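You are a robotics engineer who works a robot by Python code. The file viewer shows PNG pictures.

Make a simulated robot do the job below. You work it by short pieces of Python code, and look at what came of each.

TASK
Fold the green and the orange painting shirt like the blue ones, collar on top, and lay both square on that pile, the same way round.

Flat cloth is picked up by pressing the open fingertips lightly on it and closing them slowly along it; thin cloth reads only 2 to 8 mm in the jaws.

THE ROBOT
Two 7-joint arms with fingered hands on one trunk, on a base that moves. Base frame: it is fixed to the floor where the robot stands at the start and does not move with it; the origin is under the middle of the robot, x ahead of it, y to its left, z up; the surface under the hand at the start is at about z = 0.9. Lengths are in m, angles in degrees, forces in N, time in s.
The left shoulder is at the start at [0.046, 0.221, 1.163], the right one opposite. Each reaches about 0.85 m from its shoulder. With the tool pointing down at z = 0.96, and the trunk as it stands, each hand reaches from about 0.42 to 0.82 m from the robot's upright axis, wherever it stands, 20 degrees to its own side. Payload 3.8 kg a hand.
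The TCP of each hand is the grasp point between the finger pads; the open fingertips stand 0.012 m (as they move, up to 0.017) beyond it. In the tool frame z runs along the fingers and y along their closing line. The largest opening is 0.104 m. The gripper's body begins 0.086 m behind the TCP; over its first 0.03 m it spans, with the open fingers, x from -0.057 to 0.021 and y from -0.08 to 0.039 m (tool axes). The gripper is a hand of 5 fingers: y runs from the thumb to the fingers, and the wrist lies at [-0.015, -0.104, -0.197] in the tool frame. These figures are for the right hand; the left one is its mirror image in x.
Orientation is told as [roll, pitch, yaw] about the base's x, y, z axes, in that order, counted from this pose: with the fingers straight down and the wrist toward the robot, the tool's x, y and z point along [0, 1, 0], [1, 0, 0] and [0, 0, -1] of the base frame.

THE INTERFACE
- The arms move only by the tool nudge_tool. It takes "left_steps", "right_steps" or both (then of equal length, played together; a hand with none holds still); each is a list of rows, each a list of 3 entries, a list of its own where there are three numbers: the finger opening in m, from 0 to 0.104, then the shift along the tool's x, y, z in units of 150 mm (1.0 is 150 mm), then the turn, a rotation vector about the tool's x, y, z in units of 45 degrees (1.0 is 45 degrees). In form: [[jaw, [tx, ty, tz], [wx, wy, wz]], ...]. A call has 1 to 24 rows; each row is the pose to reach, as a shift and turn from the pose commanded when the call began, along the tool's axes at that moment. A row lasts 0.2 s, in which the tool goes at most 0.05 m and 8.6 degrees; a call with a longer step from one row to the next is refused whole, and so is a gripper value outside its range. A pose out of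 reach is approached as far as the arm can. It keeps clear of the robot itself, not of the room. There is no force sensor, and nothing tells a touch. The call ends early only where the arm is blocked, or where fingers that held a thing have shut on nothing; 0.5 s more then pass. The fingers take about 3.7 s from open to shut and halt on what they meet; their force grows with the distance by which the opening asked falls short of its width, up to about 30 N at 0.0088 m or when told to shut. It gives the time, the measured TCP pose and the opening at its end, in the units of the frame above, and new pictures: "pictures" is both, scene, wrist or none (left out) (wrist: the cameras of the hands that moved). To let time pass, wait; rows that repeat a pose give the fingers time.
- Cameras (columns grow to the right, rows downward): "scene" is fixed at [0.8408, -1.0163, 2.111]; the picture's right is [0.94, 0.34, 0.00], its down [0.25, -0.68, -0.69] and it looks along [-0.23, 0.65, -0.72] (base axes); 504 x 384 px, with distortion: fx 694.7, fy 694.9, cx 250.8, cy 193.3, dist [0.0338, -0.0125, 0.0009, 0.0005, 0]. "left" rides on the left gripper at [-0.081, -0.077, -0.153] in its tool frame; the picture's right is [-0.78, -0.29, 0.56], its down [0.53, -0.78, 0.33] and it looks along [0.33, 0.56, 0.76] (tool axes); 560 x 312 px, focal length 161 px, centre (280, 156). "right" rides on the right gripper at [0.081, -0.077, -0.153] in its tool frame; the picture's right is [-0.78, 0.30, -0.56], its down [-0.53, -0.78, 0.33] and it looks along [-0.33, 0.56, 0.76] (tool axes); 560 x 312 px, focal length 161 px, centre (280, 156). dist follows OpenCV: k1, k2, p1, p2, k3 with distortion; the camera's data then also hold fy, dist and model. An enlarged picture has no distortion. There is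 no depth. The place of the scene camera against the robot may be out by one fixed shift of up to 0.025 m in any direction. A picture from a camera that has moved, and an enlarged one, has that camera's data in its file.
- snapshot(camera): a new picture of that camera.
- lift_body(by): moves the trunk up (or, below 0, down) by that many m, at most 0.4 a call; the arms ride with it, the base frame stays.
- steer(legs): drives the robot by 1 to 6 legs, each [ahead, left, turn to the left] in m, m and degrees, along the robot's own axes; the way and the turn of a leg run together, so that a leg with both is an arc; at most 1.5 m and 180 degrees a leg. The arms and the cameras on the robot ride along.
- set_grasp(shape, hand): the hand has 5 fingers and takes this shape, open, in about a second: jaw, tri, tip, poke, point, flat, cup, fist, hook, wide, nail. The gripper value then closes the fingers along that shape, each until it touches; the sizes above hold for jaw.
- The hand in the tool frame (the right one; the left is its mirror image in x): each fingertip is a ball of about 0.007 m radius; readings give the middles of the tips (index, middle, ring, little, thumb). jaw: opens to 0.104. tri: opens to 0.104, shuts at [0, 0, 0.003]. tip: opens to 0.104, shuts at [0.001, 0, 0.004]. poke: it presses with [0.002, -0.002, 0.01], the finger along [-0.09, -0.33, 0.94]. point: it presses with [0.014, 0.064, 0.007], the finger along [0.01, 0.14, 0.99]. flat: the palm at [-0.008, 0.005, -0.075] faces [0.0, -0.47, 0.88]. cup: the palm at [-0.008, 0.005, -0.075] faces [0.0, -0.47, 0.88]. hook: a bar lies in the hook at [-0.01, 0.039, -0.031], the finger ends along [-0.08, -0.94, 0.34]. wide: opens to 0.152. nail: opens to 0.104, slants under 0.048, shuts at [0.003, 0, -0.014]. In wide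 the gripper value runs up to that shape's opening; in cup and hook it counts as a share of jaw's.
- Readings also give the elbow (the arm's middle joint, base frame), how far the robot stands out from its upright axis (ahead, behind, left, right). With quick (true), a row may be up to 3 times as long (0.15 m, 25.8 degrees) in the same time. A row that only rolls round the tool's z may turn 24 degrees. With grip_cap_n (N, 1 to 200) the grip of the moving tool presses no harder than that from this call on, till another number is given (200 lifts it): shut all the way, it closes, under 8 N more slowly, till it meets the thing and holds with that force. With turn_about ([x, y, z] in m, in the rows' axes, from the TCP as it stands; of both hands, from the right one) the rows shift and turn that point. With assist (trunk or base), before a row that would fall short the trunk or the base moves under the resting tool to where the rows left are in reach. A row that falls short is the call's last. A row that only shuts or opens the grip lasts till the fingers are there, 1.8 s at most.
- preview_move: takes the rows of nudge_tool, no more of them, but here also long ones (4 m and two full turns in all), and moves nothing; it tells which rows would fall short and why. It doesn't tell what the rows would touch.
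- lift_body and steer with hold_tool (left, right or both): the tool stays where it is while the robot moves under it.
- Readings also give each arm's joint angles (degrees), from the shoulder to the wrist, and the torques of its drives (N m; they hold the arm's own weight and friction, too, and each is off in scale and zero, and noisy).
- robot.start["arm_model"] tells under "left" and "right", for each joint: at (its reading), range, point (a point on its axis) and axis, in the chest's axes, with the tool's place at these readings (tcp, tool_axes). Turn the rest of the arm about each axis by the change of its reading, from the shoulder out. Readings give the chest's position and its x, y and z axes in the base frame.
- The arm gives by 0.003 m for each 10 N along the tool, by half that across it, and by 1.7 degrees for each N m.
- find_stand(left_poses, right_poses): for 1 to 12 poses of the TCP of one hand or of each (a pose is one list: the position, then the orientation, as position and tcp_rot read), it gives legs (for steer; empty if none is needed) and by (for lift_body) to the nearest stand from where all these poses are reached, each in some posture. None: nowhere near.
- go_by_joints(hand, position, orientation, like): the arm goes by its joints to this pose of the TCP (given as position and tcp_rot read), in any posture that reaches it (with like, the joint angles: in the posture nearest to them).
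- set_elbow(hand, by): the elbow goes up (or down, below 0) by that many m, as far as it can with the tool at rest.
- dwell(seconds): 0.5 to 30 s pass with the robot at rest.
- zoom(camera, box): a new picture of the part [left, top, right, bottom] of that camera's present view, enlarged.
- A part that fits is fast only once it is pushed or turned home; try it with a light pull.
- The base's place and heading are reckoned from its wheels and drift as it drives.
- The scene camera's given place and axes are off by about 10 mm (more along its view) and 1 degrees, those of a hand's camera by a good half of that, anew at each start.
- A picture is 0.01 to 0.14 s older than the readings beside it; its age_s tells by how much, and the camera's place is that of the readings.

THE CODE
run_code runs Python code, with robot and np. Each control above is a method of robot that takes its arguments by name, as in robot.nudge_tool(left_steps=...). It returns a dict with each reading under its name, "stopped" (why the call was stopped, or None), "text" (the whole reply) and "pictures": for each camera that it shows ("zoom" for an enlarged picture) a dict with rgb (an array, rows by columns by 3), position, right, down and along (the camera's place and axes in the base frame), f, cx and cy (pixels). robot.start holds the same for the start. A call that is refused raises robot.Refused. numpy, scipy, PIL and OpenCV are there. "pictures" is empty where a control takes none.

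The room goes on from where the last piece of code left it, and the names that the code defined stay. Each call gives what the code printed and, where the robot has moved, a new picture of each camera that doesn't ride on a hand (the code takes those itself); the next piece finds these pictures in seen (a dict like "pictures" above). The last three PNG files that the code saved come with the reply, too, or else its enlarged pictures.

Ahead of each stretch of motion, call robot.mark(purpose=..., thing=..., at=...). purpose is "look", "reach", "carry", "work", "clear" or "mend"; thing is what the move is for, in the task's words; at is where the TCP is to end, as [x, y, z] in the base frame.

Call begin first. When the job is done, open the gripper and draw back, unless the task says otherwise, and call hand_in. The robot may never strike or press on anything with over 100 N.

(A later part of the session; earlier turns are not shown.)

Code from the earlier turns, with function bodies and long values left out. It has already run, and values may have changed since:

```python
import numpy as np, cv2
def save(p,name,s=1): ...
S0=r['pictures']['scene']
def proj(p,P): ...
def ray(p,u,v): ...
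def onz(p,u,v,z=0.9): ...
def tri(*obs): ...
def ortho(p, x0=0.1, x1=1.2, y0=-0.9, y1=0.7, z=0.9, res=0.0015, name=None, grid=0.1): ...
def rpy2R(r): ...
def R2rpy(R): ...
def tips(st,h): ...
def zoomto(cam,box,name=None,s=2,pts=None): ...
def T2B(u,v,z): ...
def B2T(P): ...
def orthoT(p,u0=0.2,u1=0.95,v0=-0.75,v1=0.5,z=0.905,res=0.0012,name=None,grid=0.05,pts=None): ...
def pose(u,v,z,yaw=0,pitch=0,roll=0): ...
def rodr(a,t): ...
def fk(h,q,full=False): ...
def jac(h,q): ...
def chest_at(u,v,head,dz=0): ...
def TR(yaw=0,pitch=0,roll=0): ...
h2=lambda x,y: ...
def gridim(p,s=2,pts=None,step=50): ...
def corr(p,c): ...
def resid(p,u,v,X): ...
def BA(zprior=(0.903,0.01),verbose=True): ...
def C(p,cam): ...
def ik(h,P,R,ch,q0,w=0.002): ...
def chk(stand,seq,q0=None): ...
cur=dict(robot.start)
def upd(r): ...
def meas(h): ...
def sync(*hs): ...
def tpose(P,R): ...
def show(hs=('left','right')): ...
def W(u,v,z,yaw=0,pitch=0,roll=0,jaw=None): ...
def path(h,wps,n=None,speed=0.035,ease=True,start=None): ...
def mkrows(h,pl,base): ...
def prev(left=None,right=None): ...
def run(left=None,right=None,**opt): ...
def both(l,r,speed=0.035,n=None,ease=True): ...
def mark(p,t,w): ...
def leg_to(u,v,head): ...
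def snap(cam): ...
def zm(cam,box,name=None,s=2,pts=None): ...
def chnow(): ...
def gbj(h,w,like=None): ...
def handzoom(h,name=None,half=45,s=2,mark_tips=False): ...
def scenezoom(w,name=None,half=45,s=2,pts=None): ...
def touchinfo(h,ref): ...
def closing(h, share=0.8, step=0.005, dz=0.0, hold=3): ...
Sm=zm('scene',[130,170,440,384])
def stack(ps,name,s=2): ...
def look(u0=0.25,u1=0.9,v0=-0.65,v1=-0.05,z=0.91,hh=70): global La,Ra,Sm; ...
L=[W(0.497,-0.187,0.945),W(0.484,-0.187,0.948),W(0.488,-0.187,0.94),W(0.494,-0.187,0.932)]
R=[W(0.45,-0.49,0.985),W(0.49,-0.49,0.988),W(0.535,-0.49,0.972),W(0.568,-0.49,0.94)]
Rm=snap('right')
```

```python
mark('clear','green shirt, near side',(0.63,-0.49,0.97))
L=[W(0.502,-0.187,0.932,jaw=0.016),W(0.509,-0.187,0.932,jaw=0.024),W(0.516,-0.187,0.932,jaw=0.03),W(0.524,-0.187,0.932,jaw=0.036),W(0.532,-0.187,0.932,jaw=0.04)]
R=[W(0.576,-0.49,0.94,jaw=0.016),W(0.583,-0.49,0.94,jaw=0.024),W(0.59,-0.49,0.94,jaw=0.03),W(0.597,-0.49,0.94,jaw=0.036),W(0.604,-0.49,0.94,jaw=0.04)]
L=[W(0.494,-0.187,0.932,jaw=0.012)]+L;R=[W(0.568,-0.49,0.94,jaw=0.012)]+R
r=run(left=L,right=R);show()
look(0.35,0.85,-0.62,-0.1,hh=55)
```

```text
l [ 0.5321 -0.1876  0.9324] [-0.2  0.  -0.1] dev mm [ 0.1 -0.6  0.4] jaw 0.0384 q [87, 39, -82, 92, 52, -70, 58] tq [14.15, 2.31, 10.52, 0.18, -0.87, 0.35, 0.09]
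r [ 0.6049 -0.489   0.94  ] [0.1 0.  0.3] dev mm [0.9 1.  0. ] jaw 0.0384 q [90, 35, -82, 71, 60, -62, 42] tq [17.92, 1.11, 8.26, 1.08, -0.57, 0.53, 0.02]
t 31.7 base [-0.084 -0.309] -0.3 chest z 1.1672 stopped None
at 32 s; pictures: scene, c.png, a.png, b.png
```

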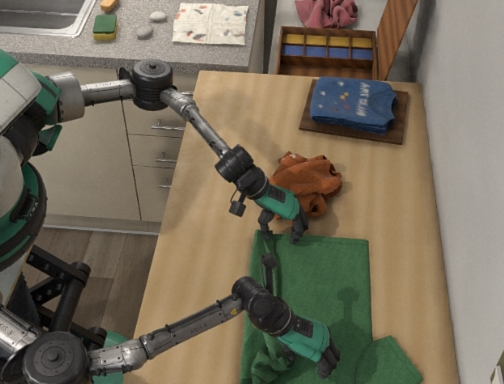

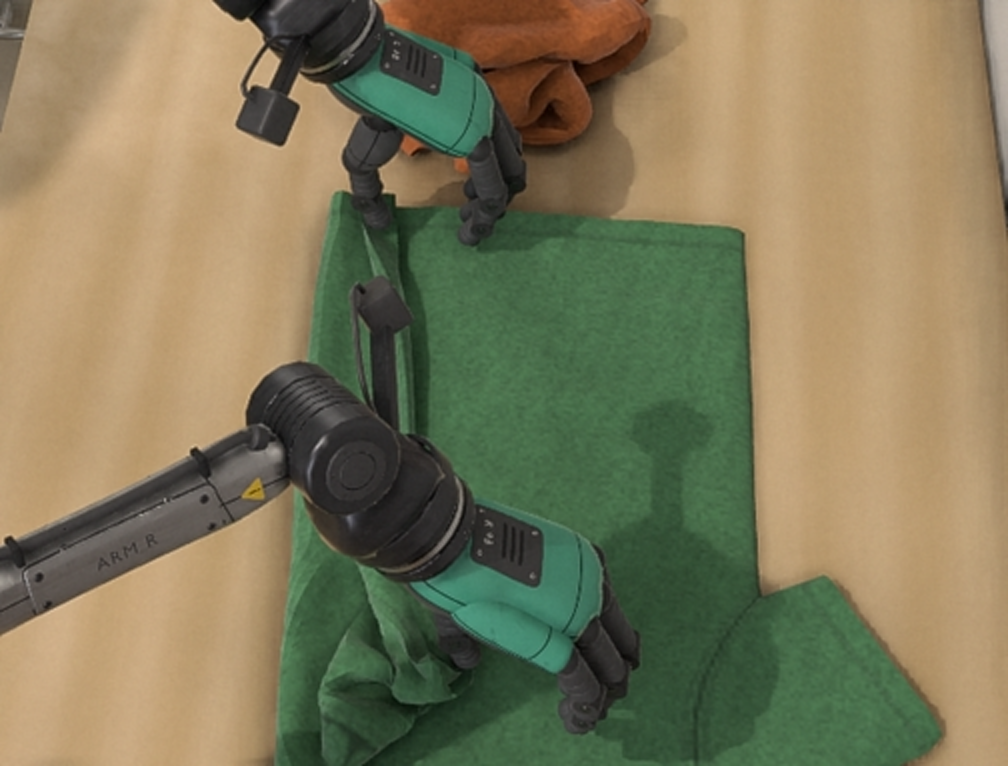

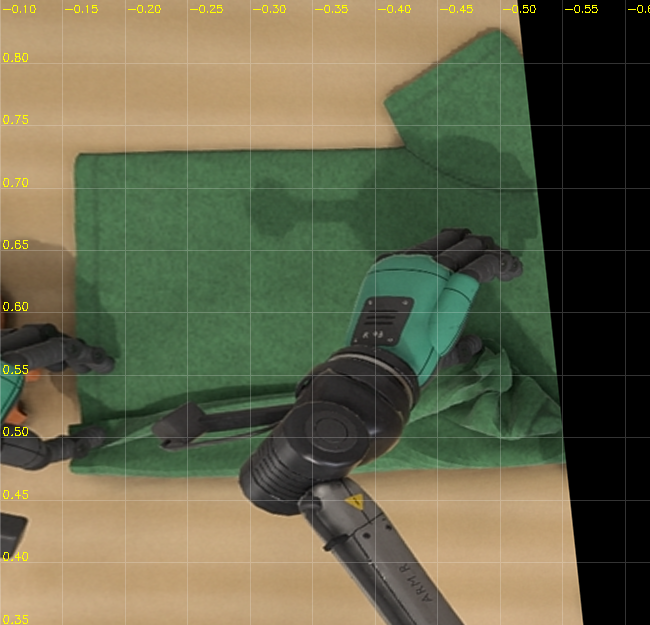

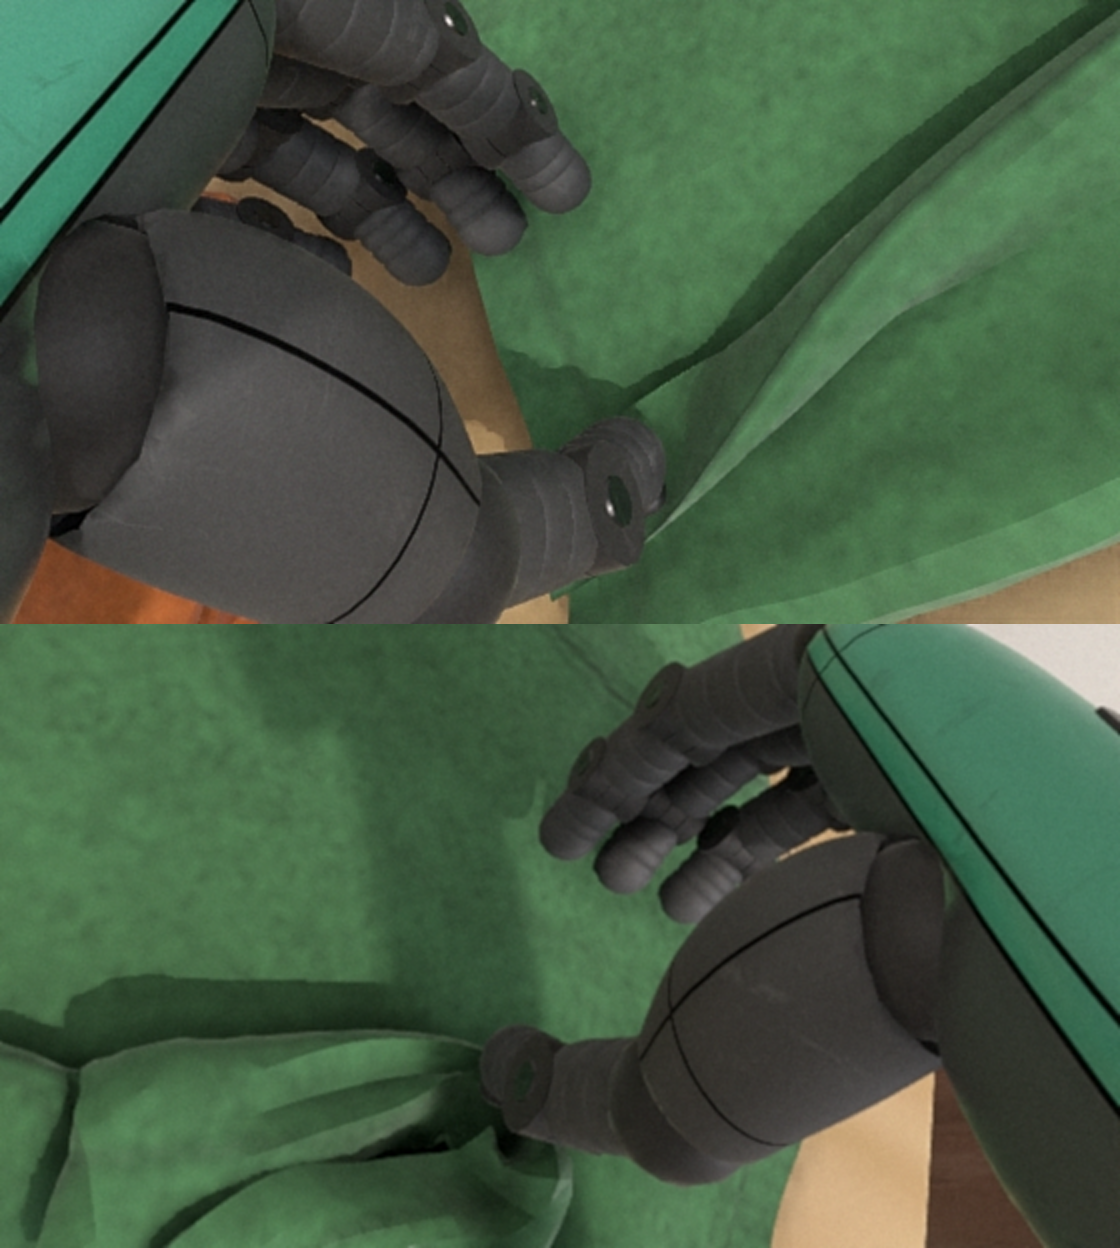

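```python
r=run(**both([W(0.545,-0.185,0.97),W(0.55,-0.17,1.02)],[W(0.615,-0.49,0.98),W(0.60,-0.50,1.04)],n=6));show()
look(0.35,0.85,-0.62,-0.1,hh=90)
Rm=snap('right');save(Rm,'d.png',2)
```

```text
l [ 0.5502 -0.1702  1.0201] [-0.2 -0.1  0. ] dev mm [ 0.2 -0.2  0.1] jaw 0.0384 q [95, 38, -78, 87, 60, -75, 50] tq [15.25, 1.8, 10.43, -0.64, -0.73, 0.32, 0.04]
r [ 0.6006 -0.4998  1.0403] [ 0.1 -0.1  0.3] dev mm [0.6 0.2 0.3] jaw 0.0384 q [98, 35, -78, 71, 65, -71, 37] tq [18.13, -0.24, 8.4, 0.55, -0.37, 0.44, -0.07]
t 33.2 base [-0.084 -0.309] -0.3 chest z 1.1683 stopped None
at 33 s; pictures: scene, a.png, b.png, d.png
```

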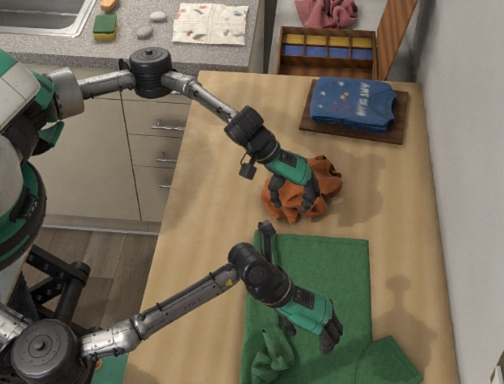

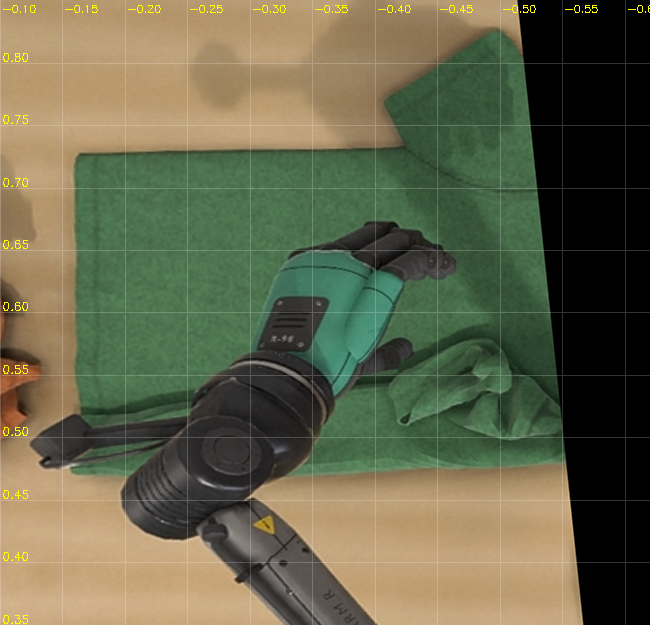

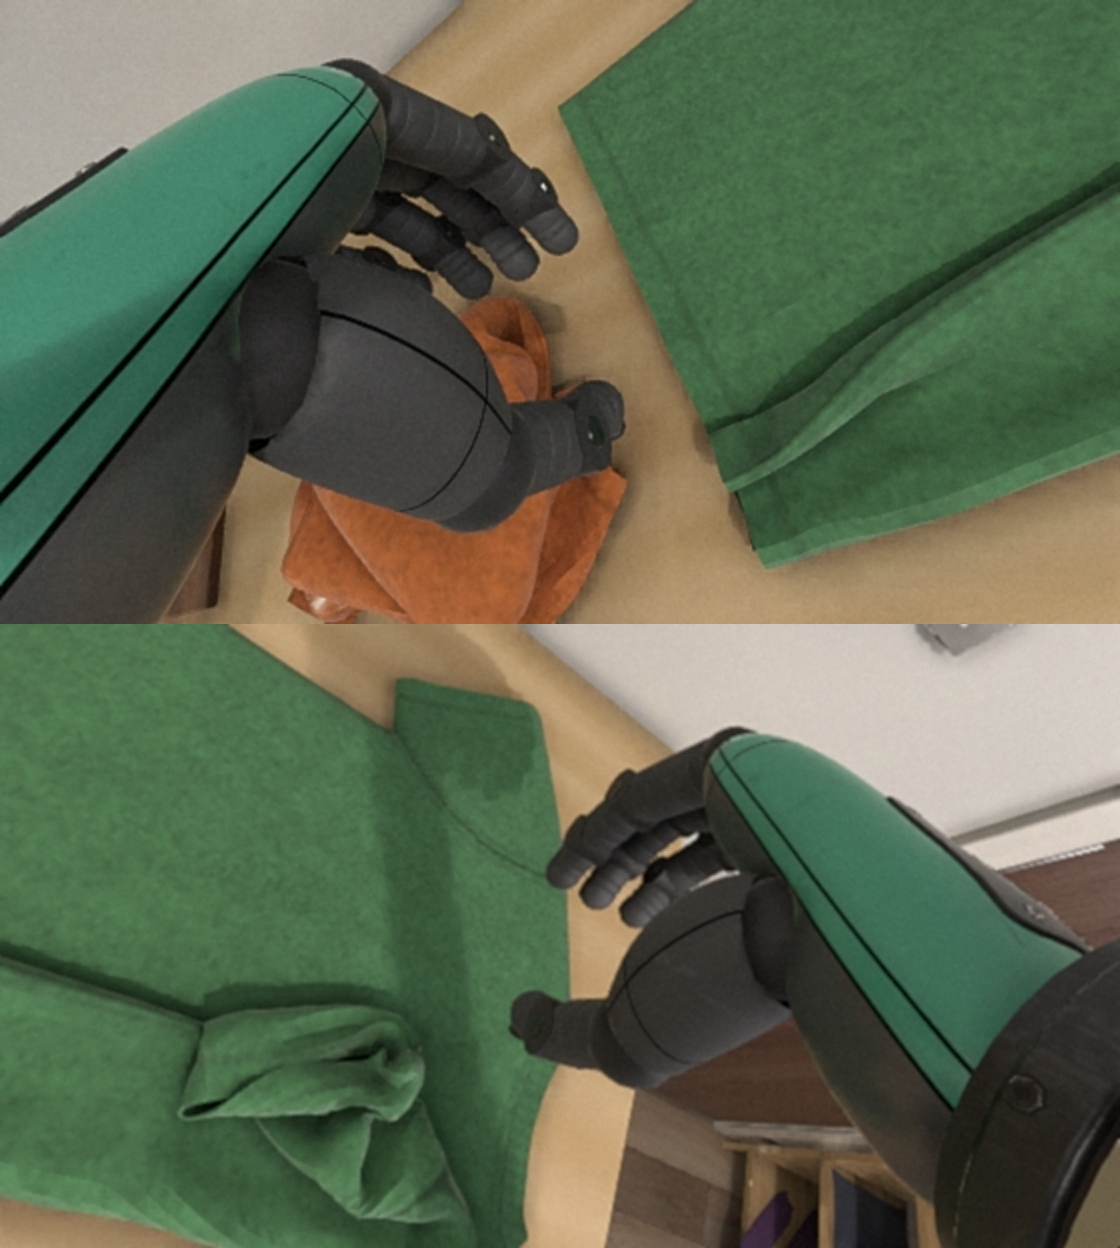

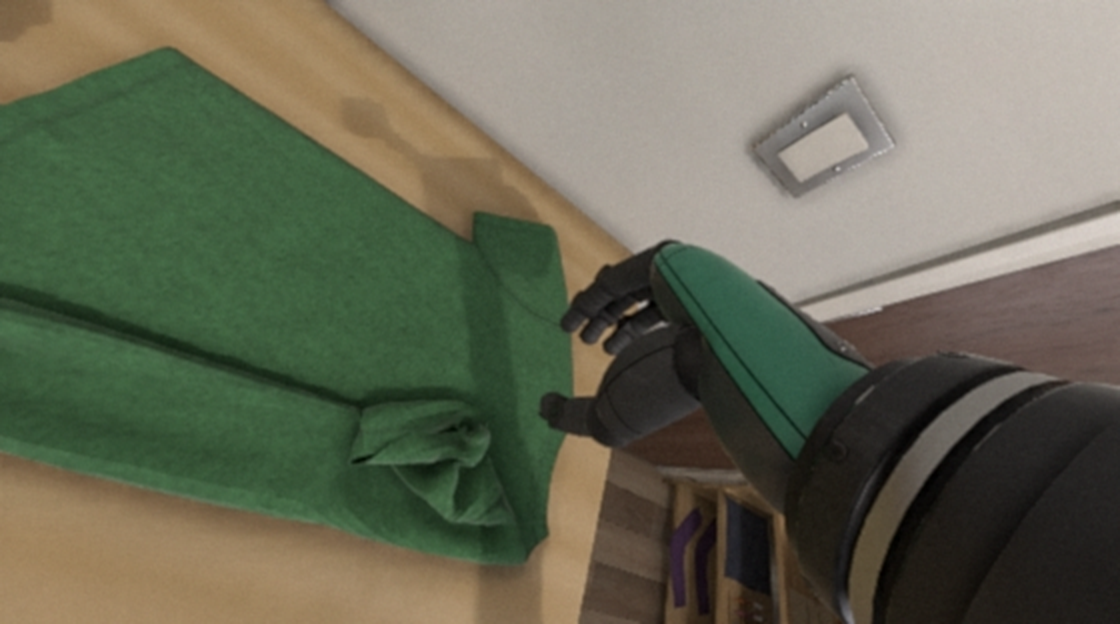

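```python
Za=zm('right',[165,185,275,275],'a.png')
Zb=zm('scene',[232,310,322,384],'b.png')
Zc=zm('left',[300,150,420,240],'c.png')
```

```text
at 33 s; pictures: a.png, b.png, c.png
```

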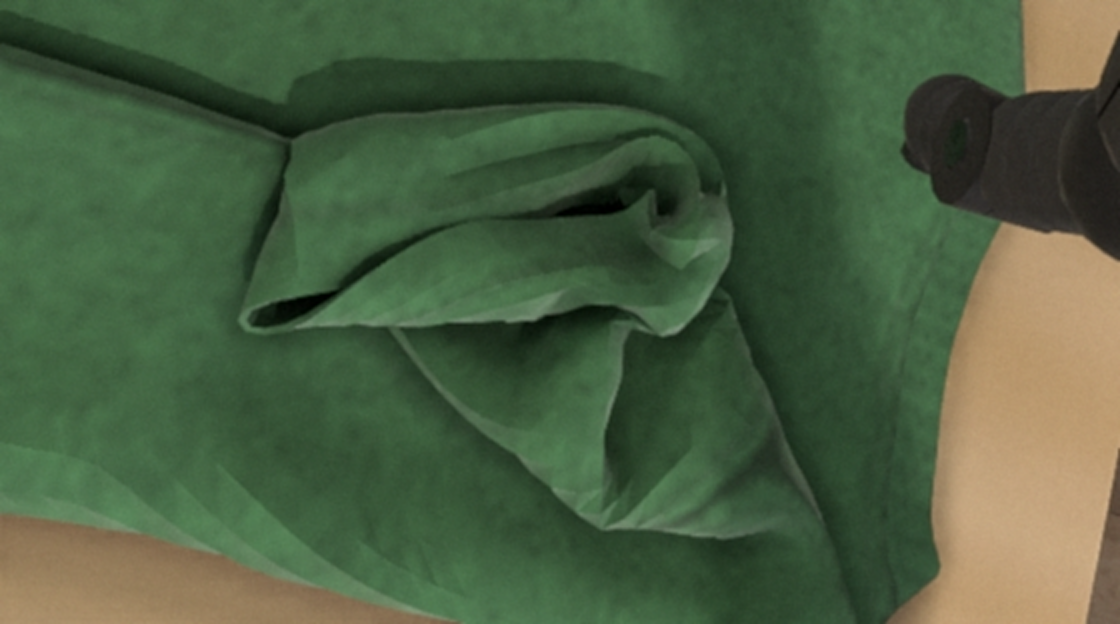

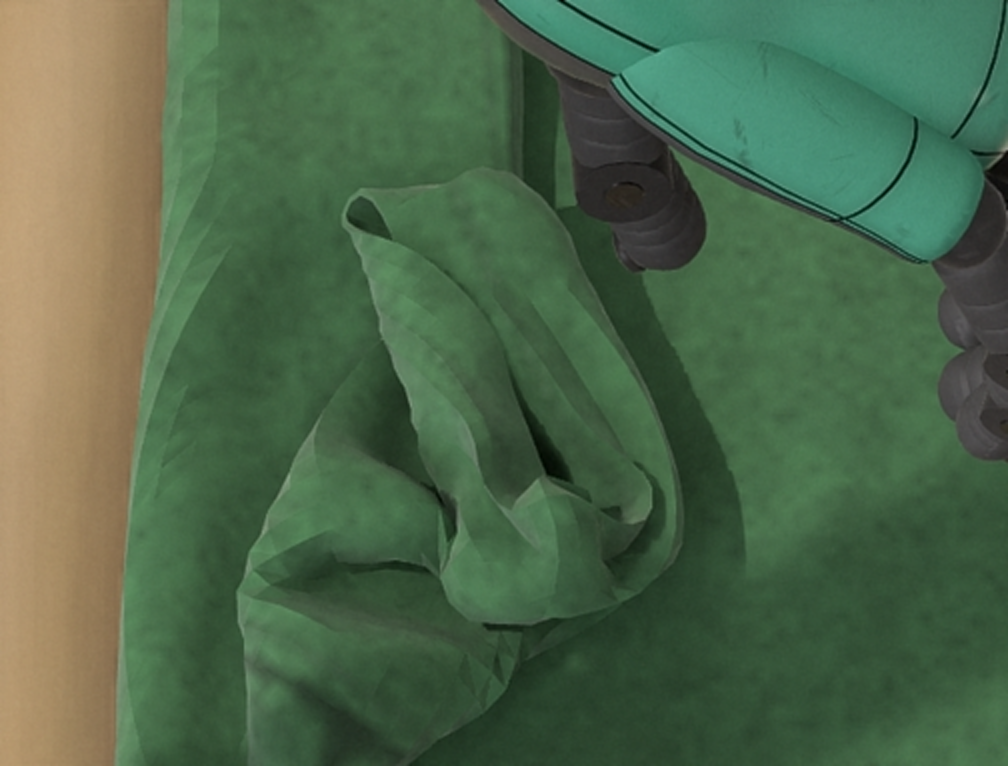

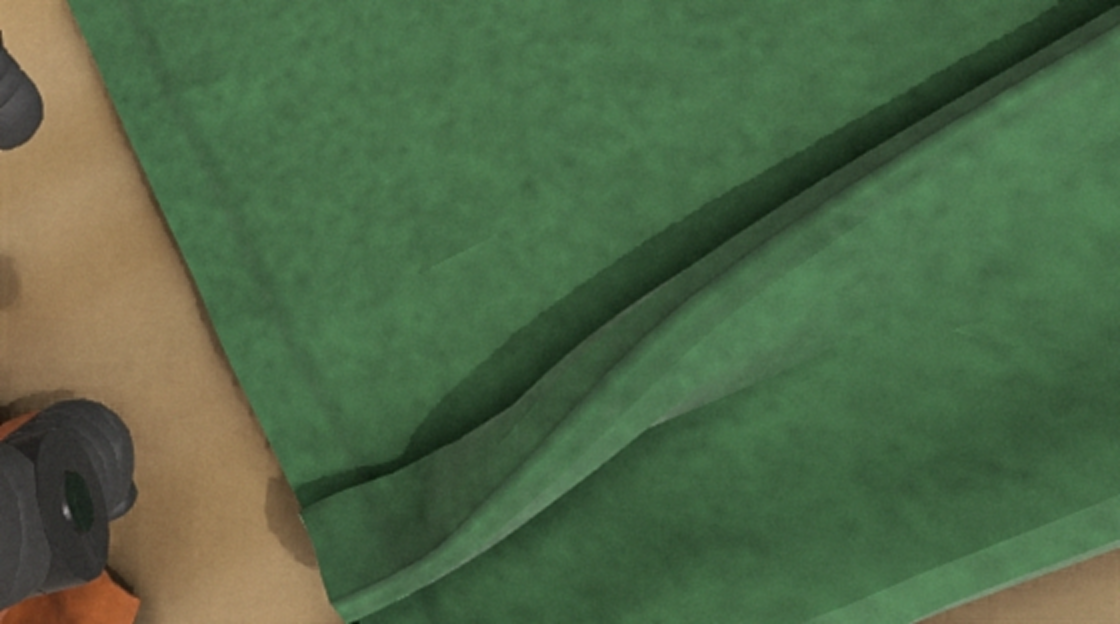

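```python
for nm,a,b in [('low corner',(245,322),(345,215)),('peak',(652,192),(543,478)),('c',(668,335),(445,590)),('d',(603,527),(240,592)),('armpit',(290,142),(520,180)),('e',(722,190),(680,555)),('f',(650,138),(640,465))]:
    X,e=tri((Za,*h2(*a)),(Zb,*h2(*b)));print(nm,B2T(X).round(3),e)
for z in (0.912,0.92,0.93): print(z,[B2T(onz(Zc,*h2(*q),z)).round(3).tolist() for q in [(303,510),(340,612),(650,425),(600,330)]])
```

```text
low corner [ 0.513 -0.429  0.919] [0.0015, 0.0015]
peak [ 0.559 -0.489  0.932] [0.0053, 0.0053]
c [ 0.539 -0.509  0.921] [0.0014, 0.0014]
d [ 0.501 -0.513  0.919] [0.0014, 0.0014]
armpit [ 0.545 -0.418  0.919] [0.0008, 0.0008]
e [ 0.576 -0.504  0.929] [0.0042, 0.0042]
f [ 0.573 -0.484  0.929] [0.0019, 0.0019]
0.912 [[0.52, -0.161, 0.912], [0.501, -0.159, 0.912], [0.509, -0.228, 0.912], [0.527, -0.23, 0.912]]
0.92 [[0.519, -0.163, 0.92], [0.5, -0.162, 0.92], [0.509, -0.229, 0.92], [0.526, -0.23, 0.92]]
0.93 [[0.518, -0.167, 0.93], [0.5, -0.165, 0.93], [0.508, -0.229, 0.93], [0.524, -0.231, 0.93]]
at 33 s; pictures: none, as the robot has not moved
```

```python
mark('mend','green shirt, draw sleeve and hem corner flat',(0.548,-0.487,0.928))
r=run(**both([W(0.507,-0.18,0.97,jaw=0.028),W(0.505,-0.18,0.926,jaw=0.028)],[W(0.55,-0.487,0.98,jaw=0.026),W(0.547,-0.487,0.927,jaw=0.026)],n=8));show()
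look(0.42,0.7,-0.6,-0.12,hh=40)
```

```text
l [ 0.5057 -0.1805  0.926 ] [-0.1 -0.1 -0. ] dev mm [ 0.7 -0.5  0. ] jaw 0.027 q [87, 43, -84, 100, 51, -71, 61] tq [13.49, 1.64, 10.62, -0.31, -0.79, 0.27, 0.05]
r [ 0.5473 -0.4863  0.9271] [0.1 0.  0.3] dev mm [0.3 0.7 0.1] jaw 0.0258 q [88, 44, -84, 90, 56, -64, 52] tq [15.83, 0.46, 9.08, 0.72, -0.55, 0.36, -0.05]
t 35.3 base [-0.084 -0.309] -0.3 chest z 1.167 stopped None
at 36 s; pictures: scene, c.png, a.png, b.png
```

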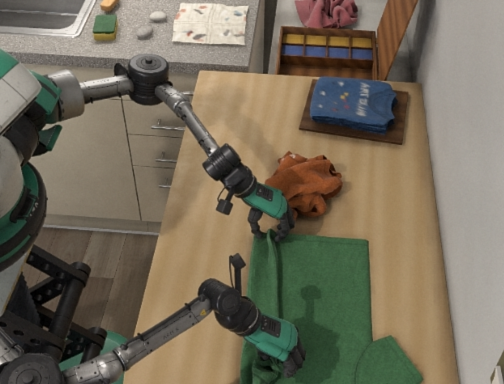

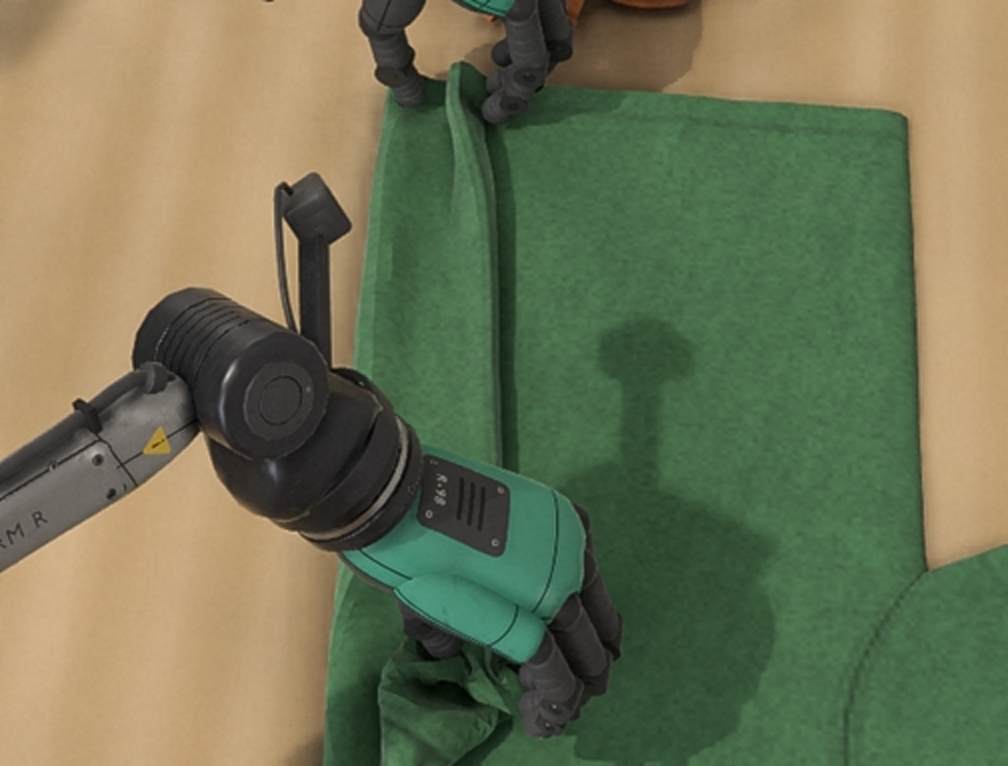

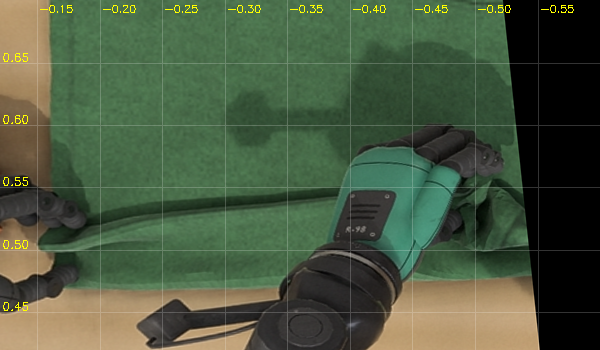

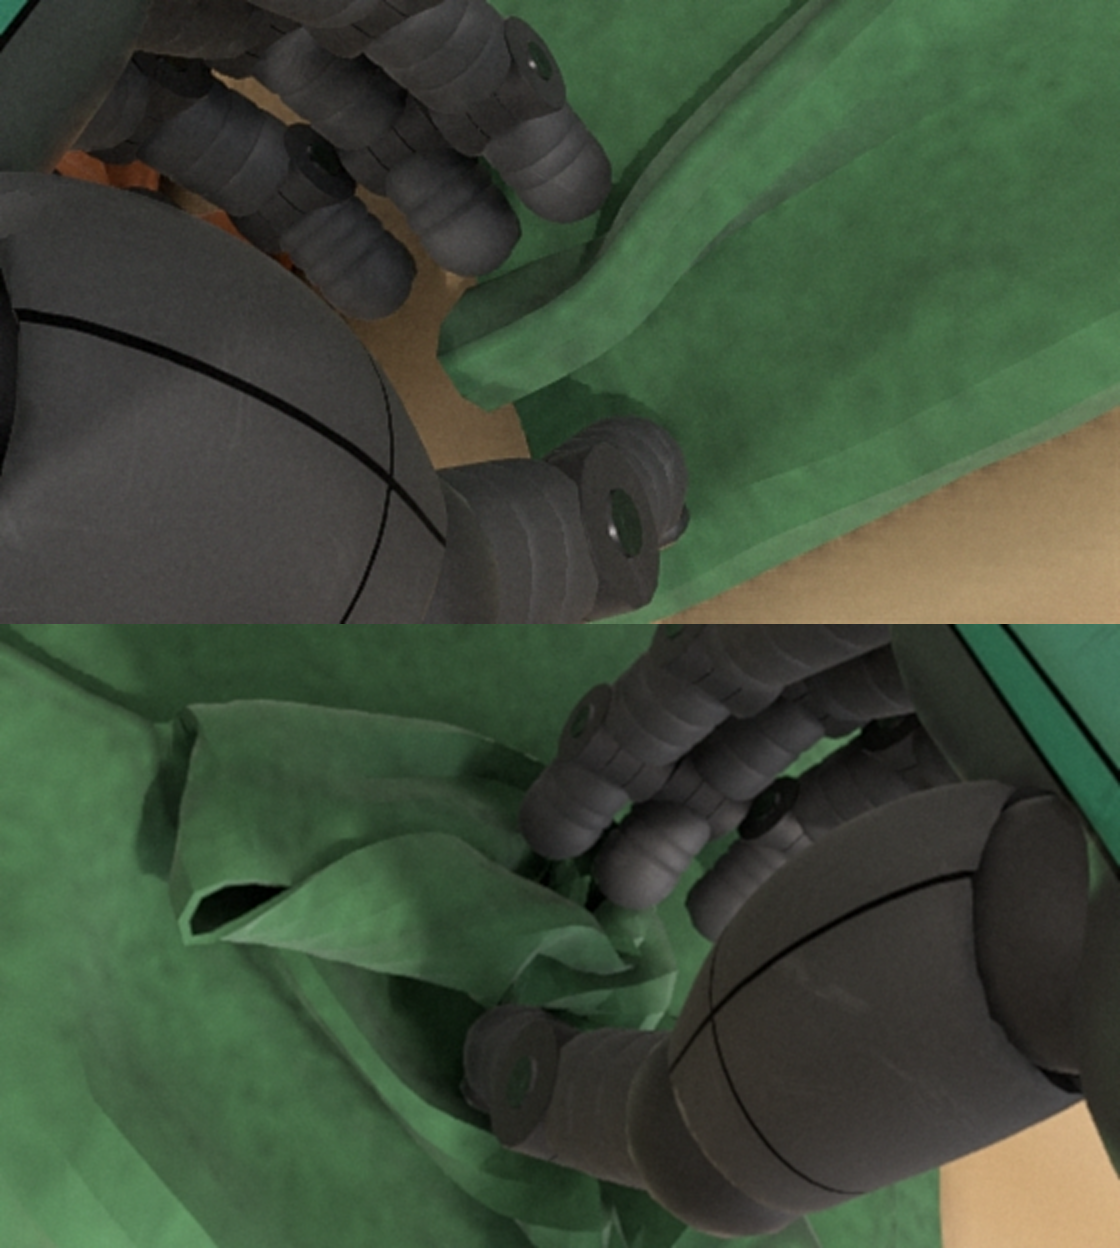

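```python
Rr=closing('right',share=1.0,hold=3)
Ll=path('left',[W(0.545,-0.18,0.925),W(0.578,-0.18,0.925)],n=len(Rr))
r=run(left=Ll,right=Rr);show();print(cur['right_fingertips'])
look(0.42,0.7,-0.6,-0.12,hh=50)
```

```text
l [ 0.5778 -0.1807  0.9249] [-0.2  0.   0. ] dev mm [-0.2 -0.7 -0.1] jaw 0.027 q [88, 33, -83, 79, 54, -65, 51] tq [15.99, 2.13, 10.25, -0.27, -0.77, 0.47, 0.01]
r [ 0.5586 -0.4866  0.9262] [-0.   0.   0.2] dev mm [ 0.6  0.4 -0.8] jaw 0.0023 q [88, 42, -84, 86, 56, -64, 50] tq [17.68, 0.75, 8.93, 1.08, -0.49, 0.37, -0.03]
t 37.9 base [-0.084 -0.309] -0.3 chest z 1.1682 stopped None
[[0.0085, 0.0081, 0.0035], [-0.0117, 0.0099, 0.0042], [-0.0279, 0.0031, 0.0015], [-0.0432, 0.0047, -0.0117], [-0.0018, 0.0055, -0.0019]]
at 38 s; pictures: scene, c.png, a.png, b.png
```

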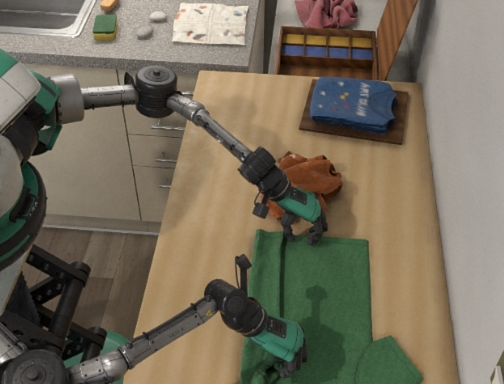

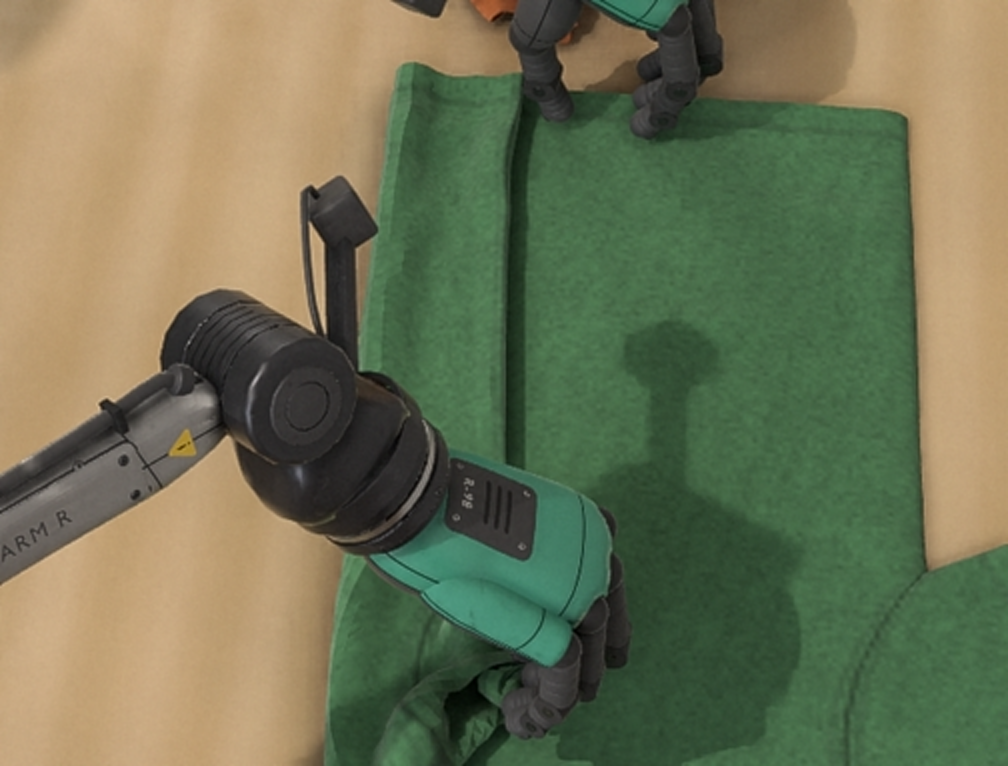

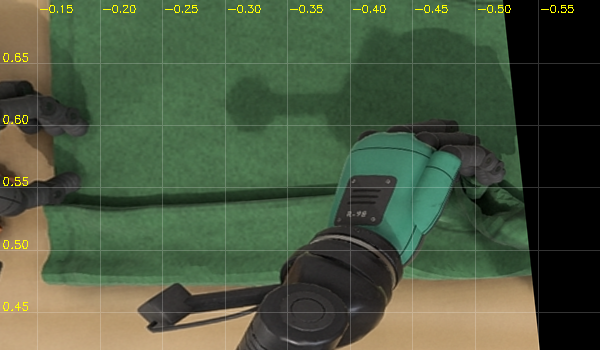

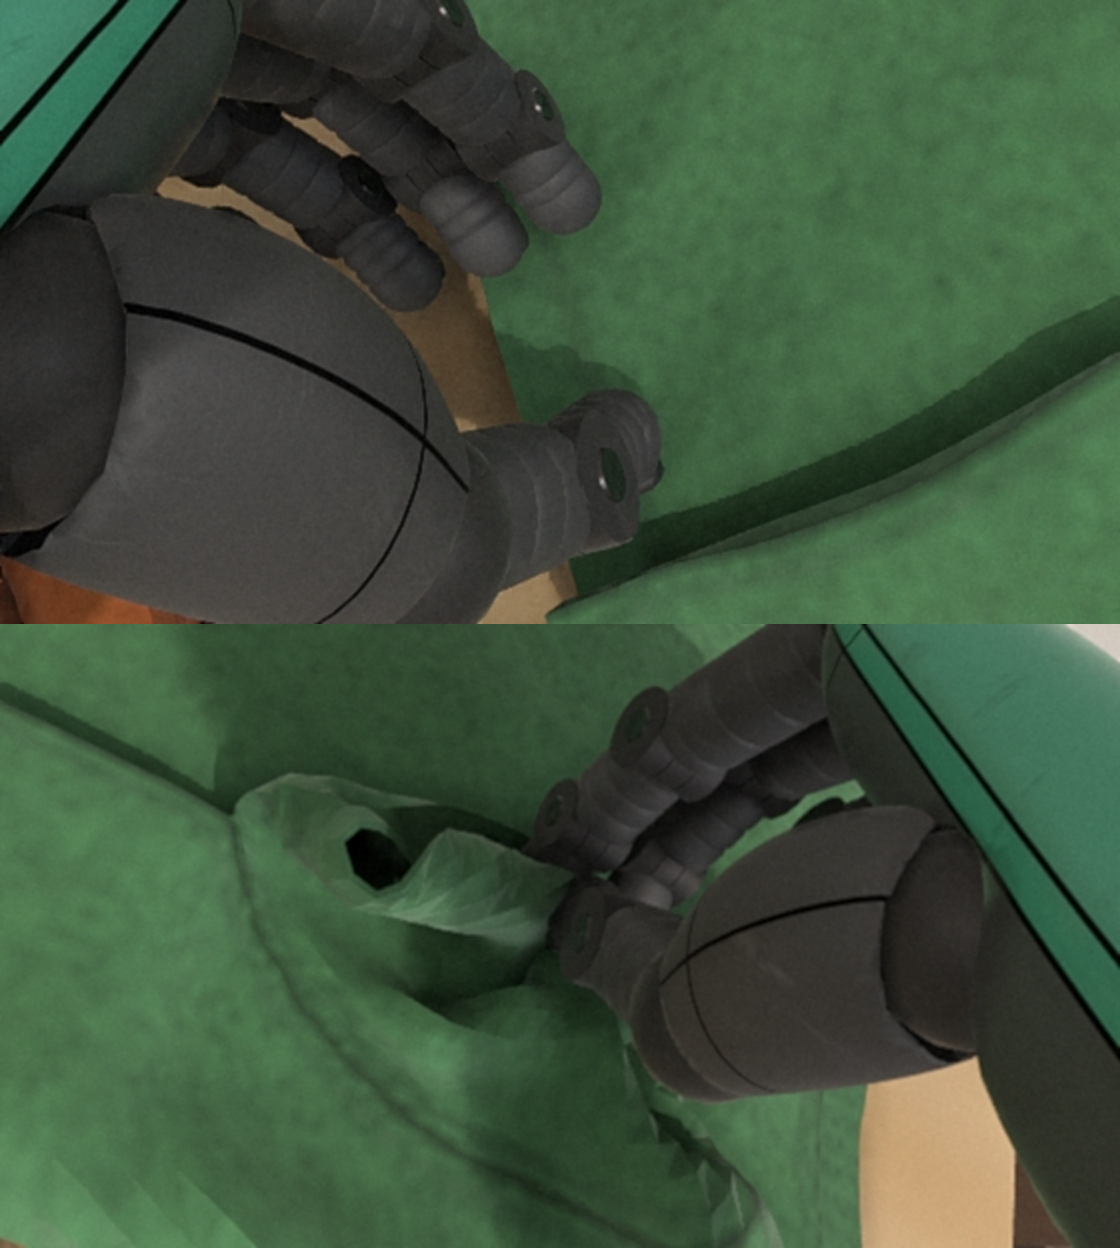

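```python
r=run(**both([W(0.585,-0.182,0.96),W(0.59,-0.185,0.98)],[W(0.575,-0.489,0.94,0,5),W(0.598,-0.492,0.933,0,12)],n=6));show();print(cur['right_fingertips'])
look(0.42,0.7,-0.6,-0.12,hh=60)
```

```text
l [ 0.5903 -0.1856  0.98  ] [-0.2 -0.1 -0.1] dev mm [ 0.3 -0.6  0. ] jaw 0.027 q [92, 30, -80, 75, 58, -69, 47] tq [15.78, 2.19, 9.93, 0.05, -0.74, 0.47, 0.07]
r [ 0.5988 -0.4916  0.933 ] [ 0.  11.9  0.2] dev mm [0.8 0.4 0. ] jaw 0.0019 q [91, 27, -81, 56, 69, -70, 30] tq [19.31, 1.01, 6.85, 1.5, -0.4, 0.44, -0.02]
t 39.8 base [-0.084 -0.309] -0.3 chest z 1.1682 stopped None
[[0.0068, 0.0099, 0.0036], [-0.0132, 0.0096, 0.004], [-0.0279, 0.0031, 0.0015], [-0.0432, 0.0047, -0.0117], [-0.0018, 0.0055, -0.0019]]
at 40 s; pictures: scene, c.png, a.png, b.png
```

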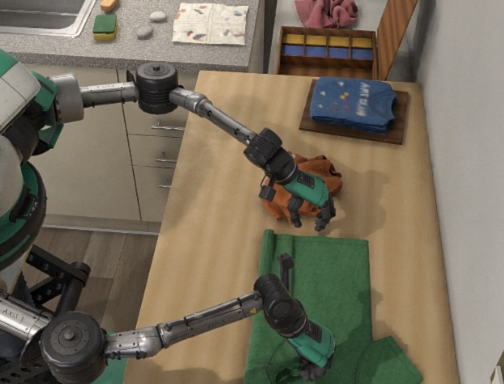

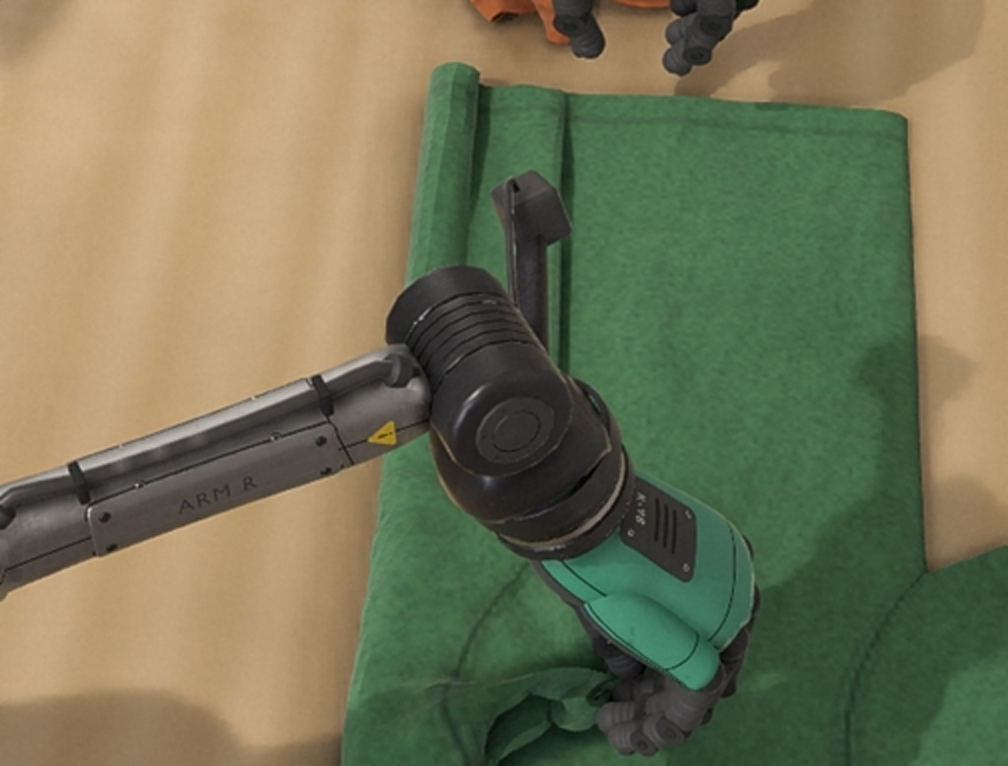

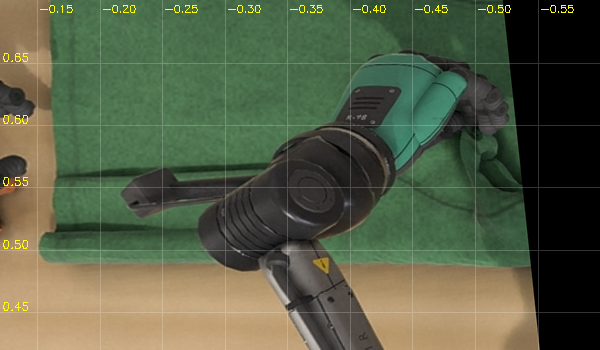

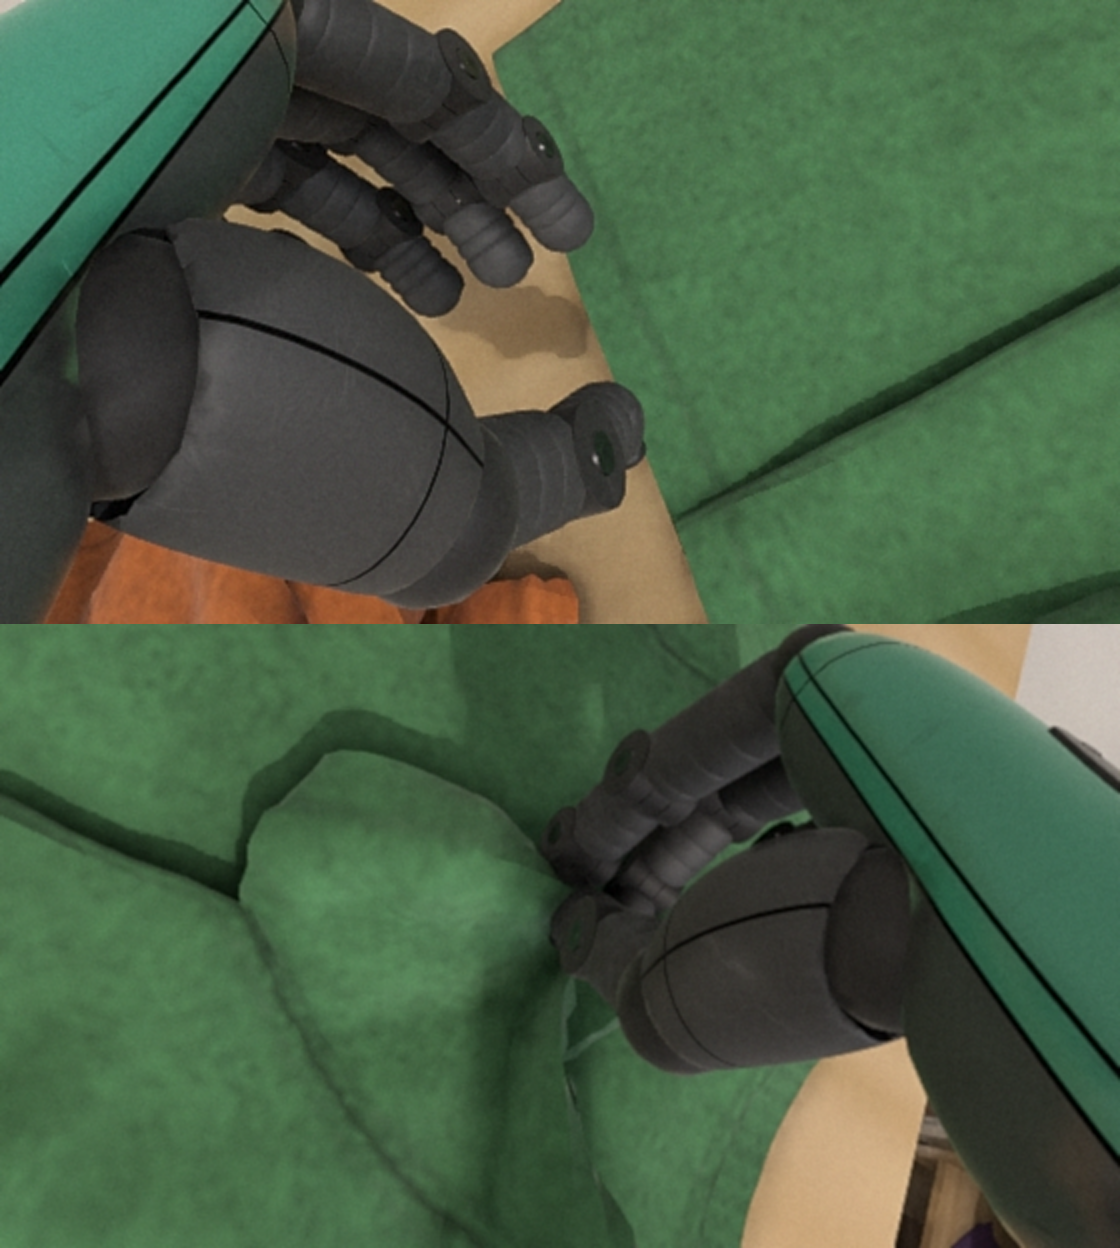

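```python
r=run(right=path('right',[W(0.583,-0.492,0.929,0,8)],n=3)+[W(0.583,-0.492,0.929,0,8,jaw=0.012),W(0.588,-0.492,0.93,0,6,jaw=0.02),W(0.594,-0.492,0.93,0,4,jaw=0.028)]);show()
look(0.42,0.7,-0.6,-0.12,hh=60)
```

```text
l [ 0.5904 -0.1854  0.9796] [-0.2 -0.1 -0.1] dev mm [ 0.4 -0.4 -0.4] jaw 0.027 q [92, 30, -80, 75, 58, -70, 47] tq [16.28, 1.58, 9.98, -0.17, -0.69, 0.4, 0.04]
r [ 0.5949 -0.4911  0.9297] [0.  4.  0.4] dev mm [ 0.9  0.9 -0.3] jaw 0.027 q [90, 34, -83, 70, 63, -64, 40] tq [18.23, 0.4, 8.39, 1.06, -0.51, 0.42, -0.01]
t 42.1 base [-0.084 -0.309] -0.3 chest z 1.1674 stopped None
at 42 s; pictures: scene, c.png, a.png, b.png
```

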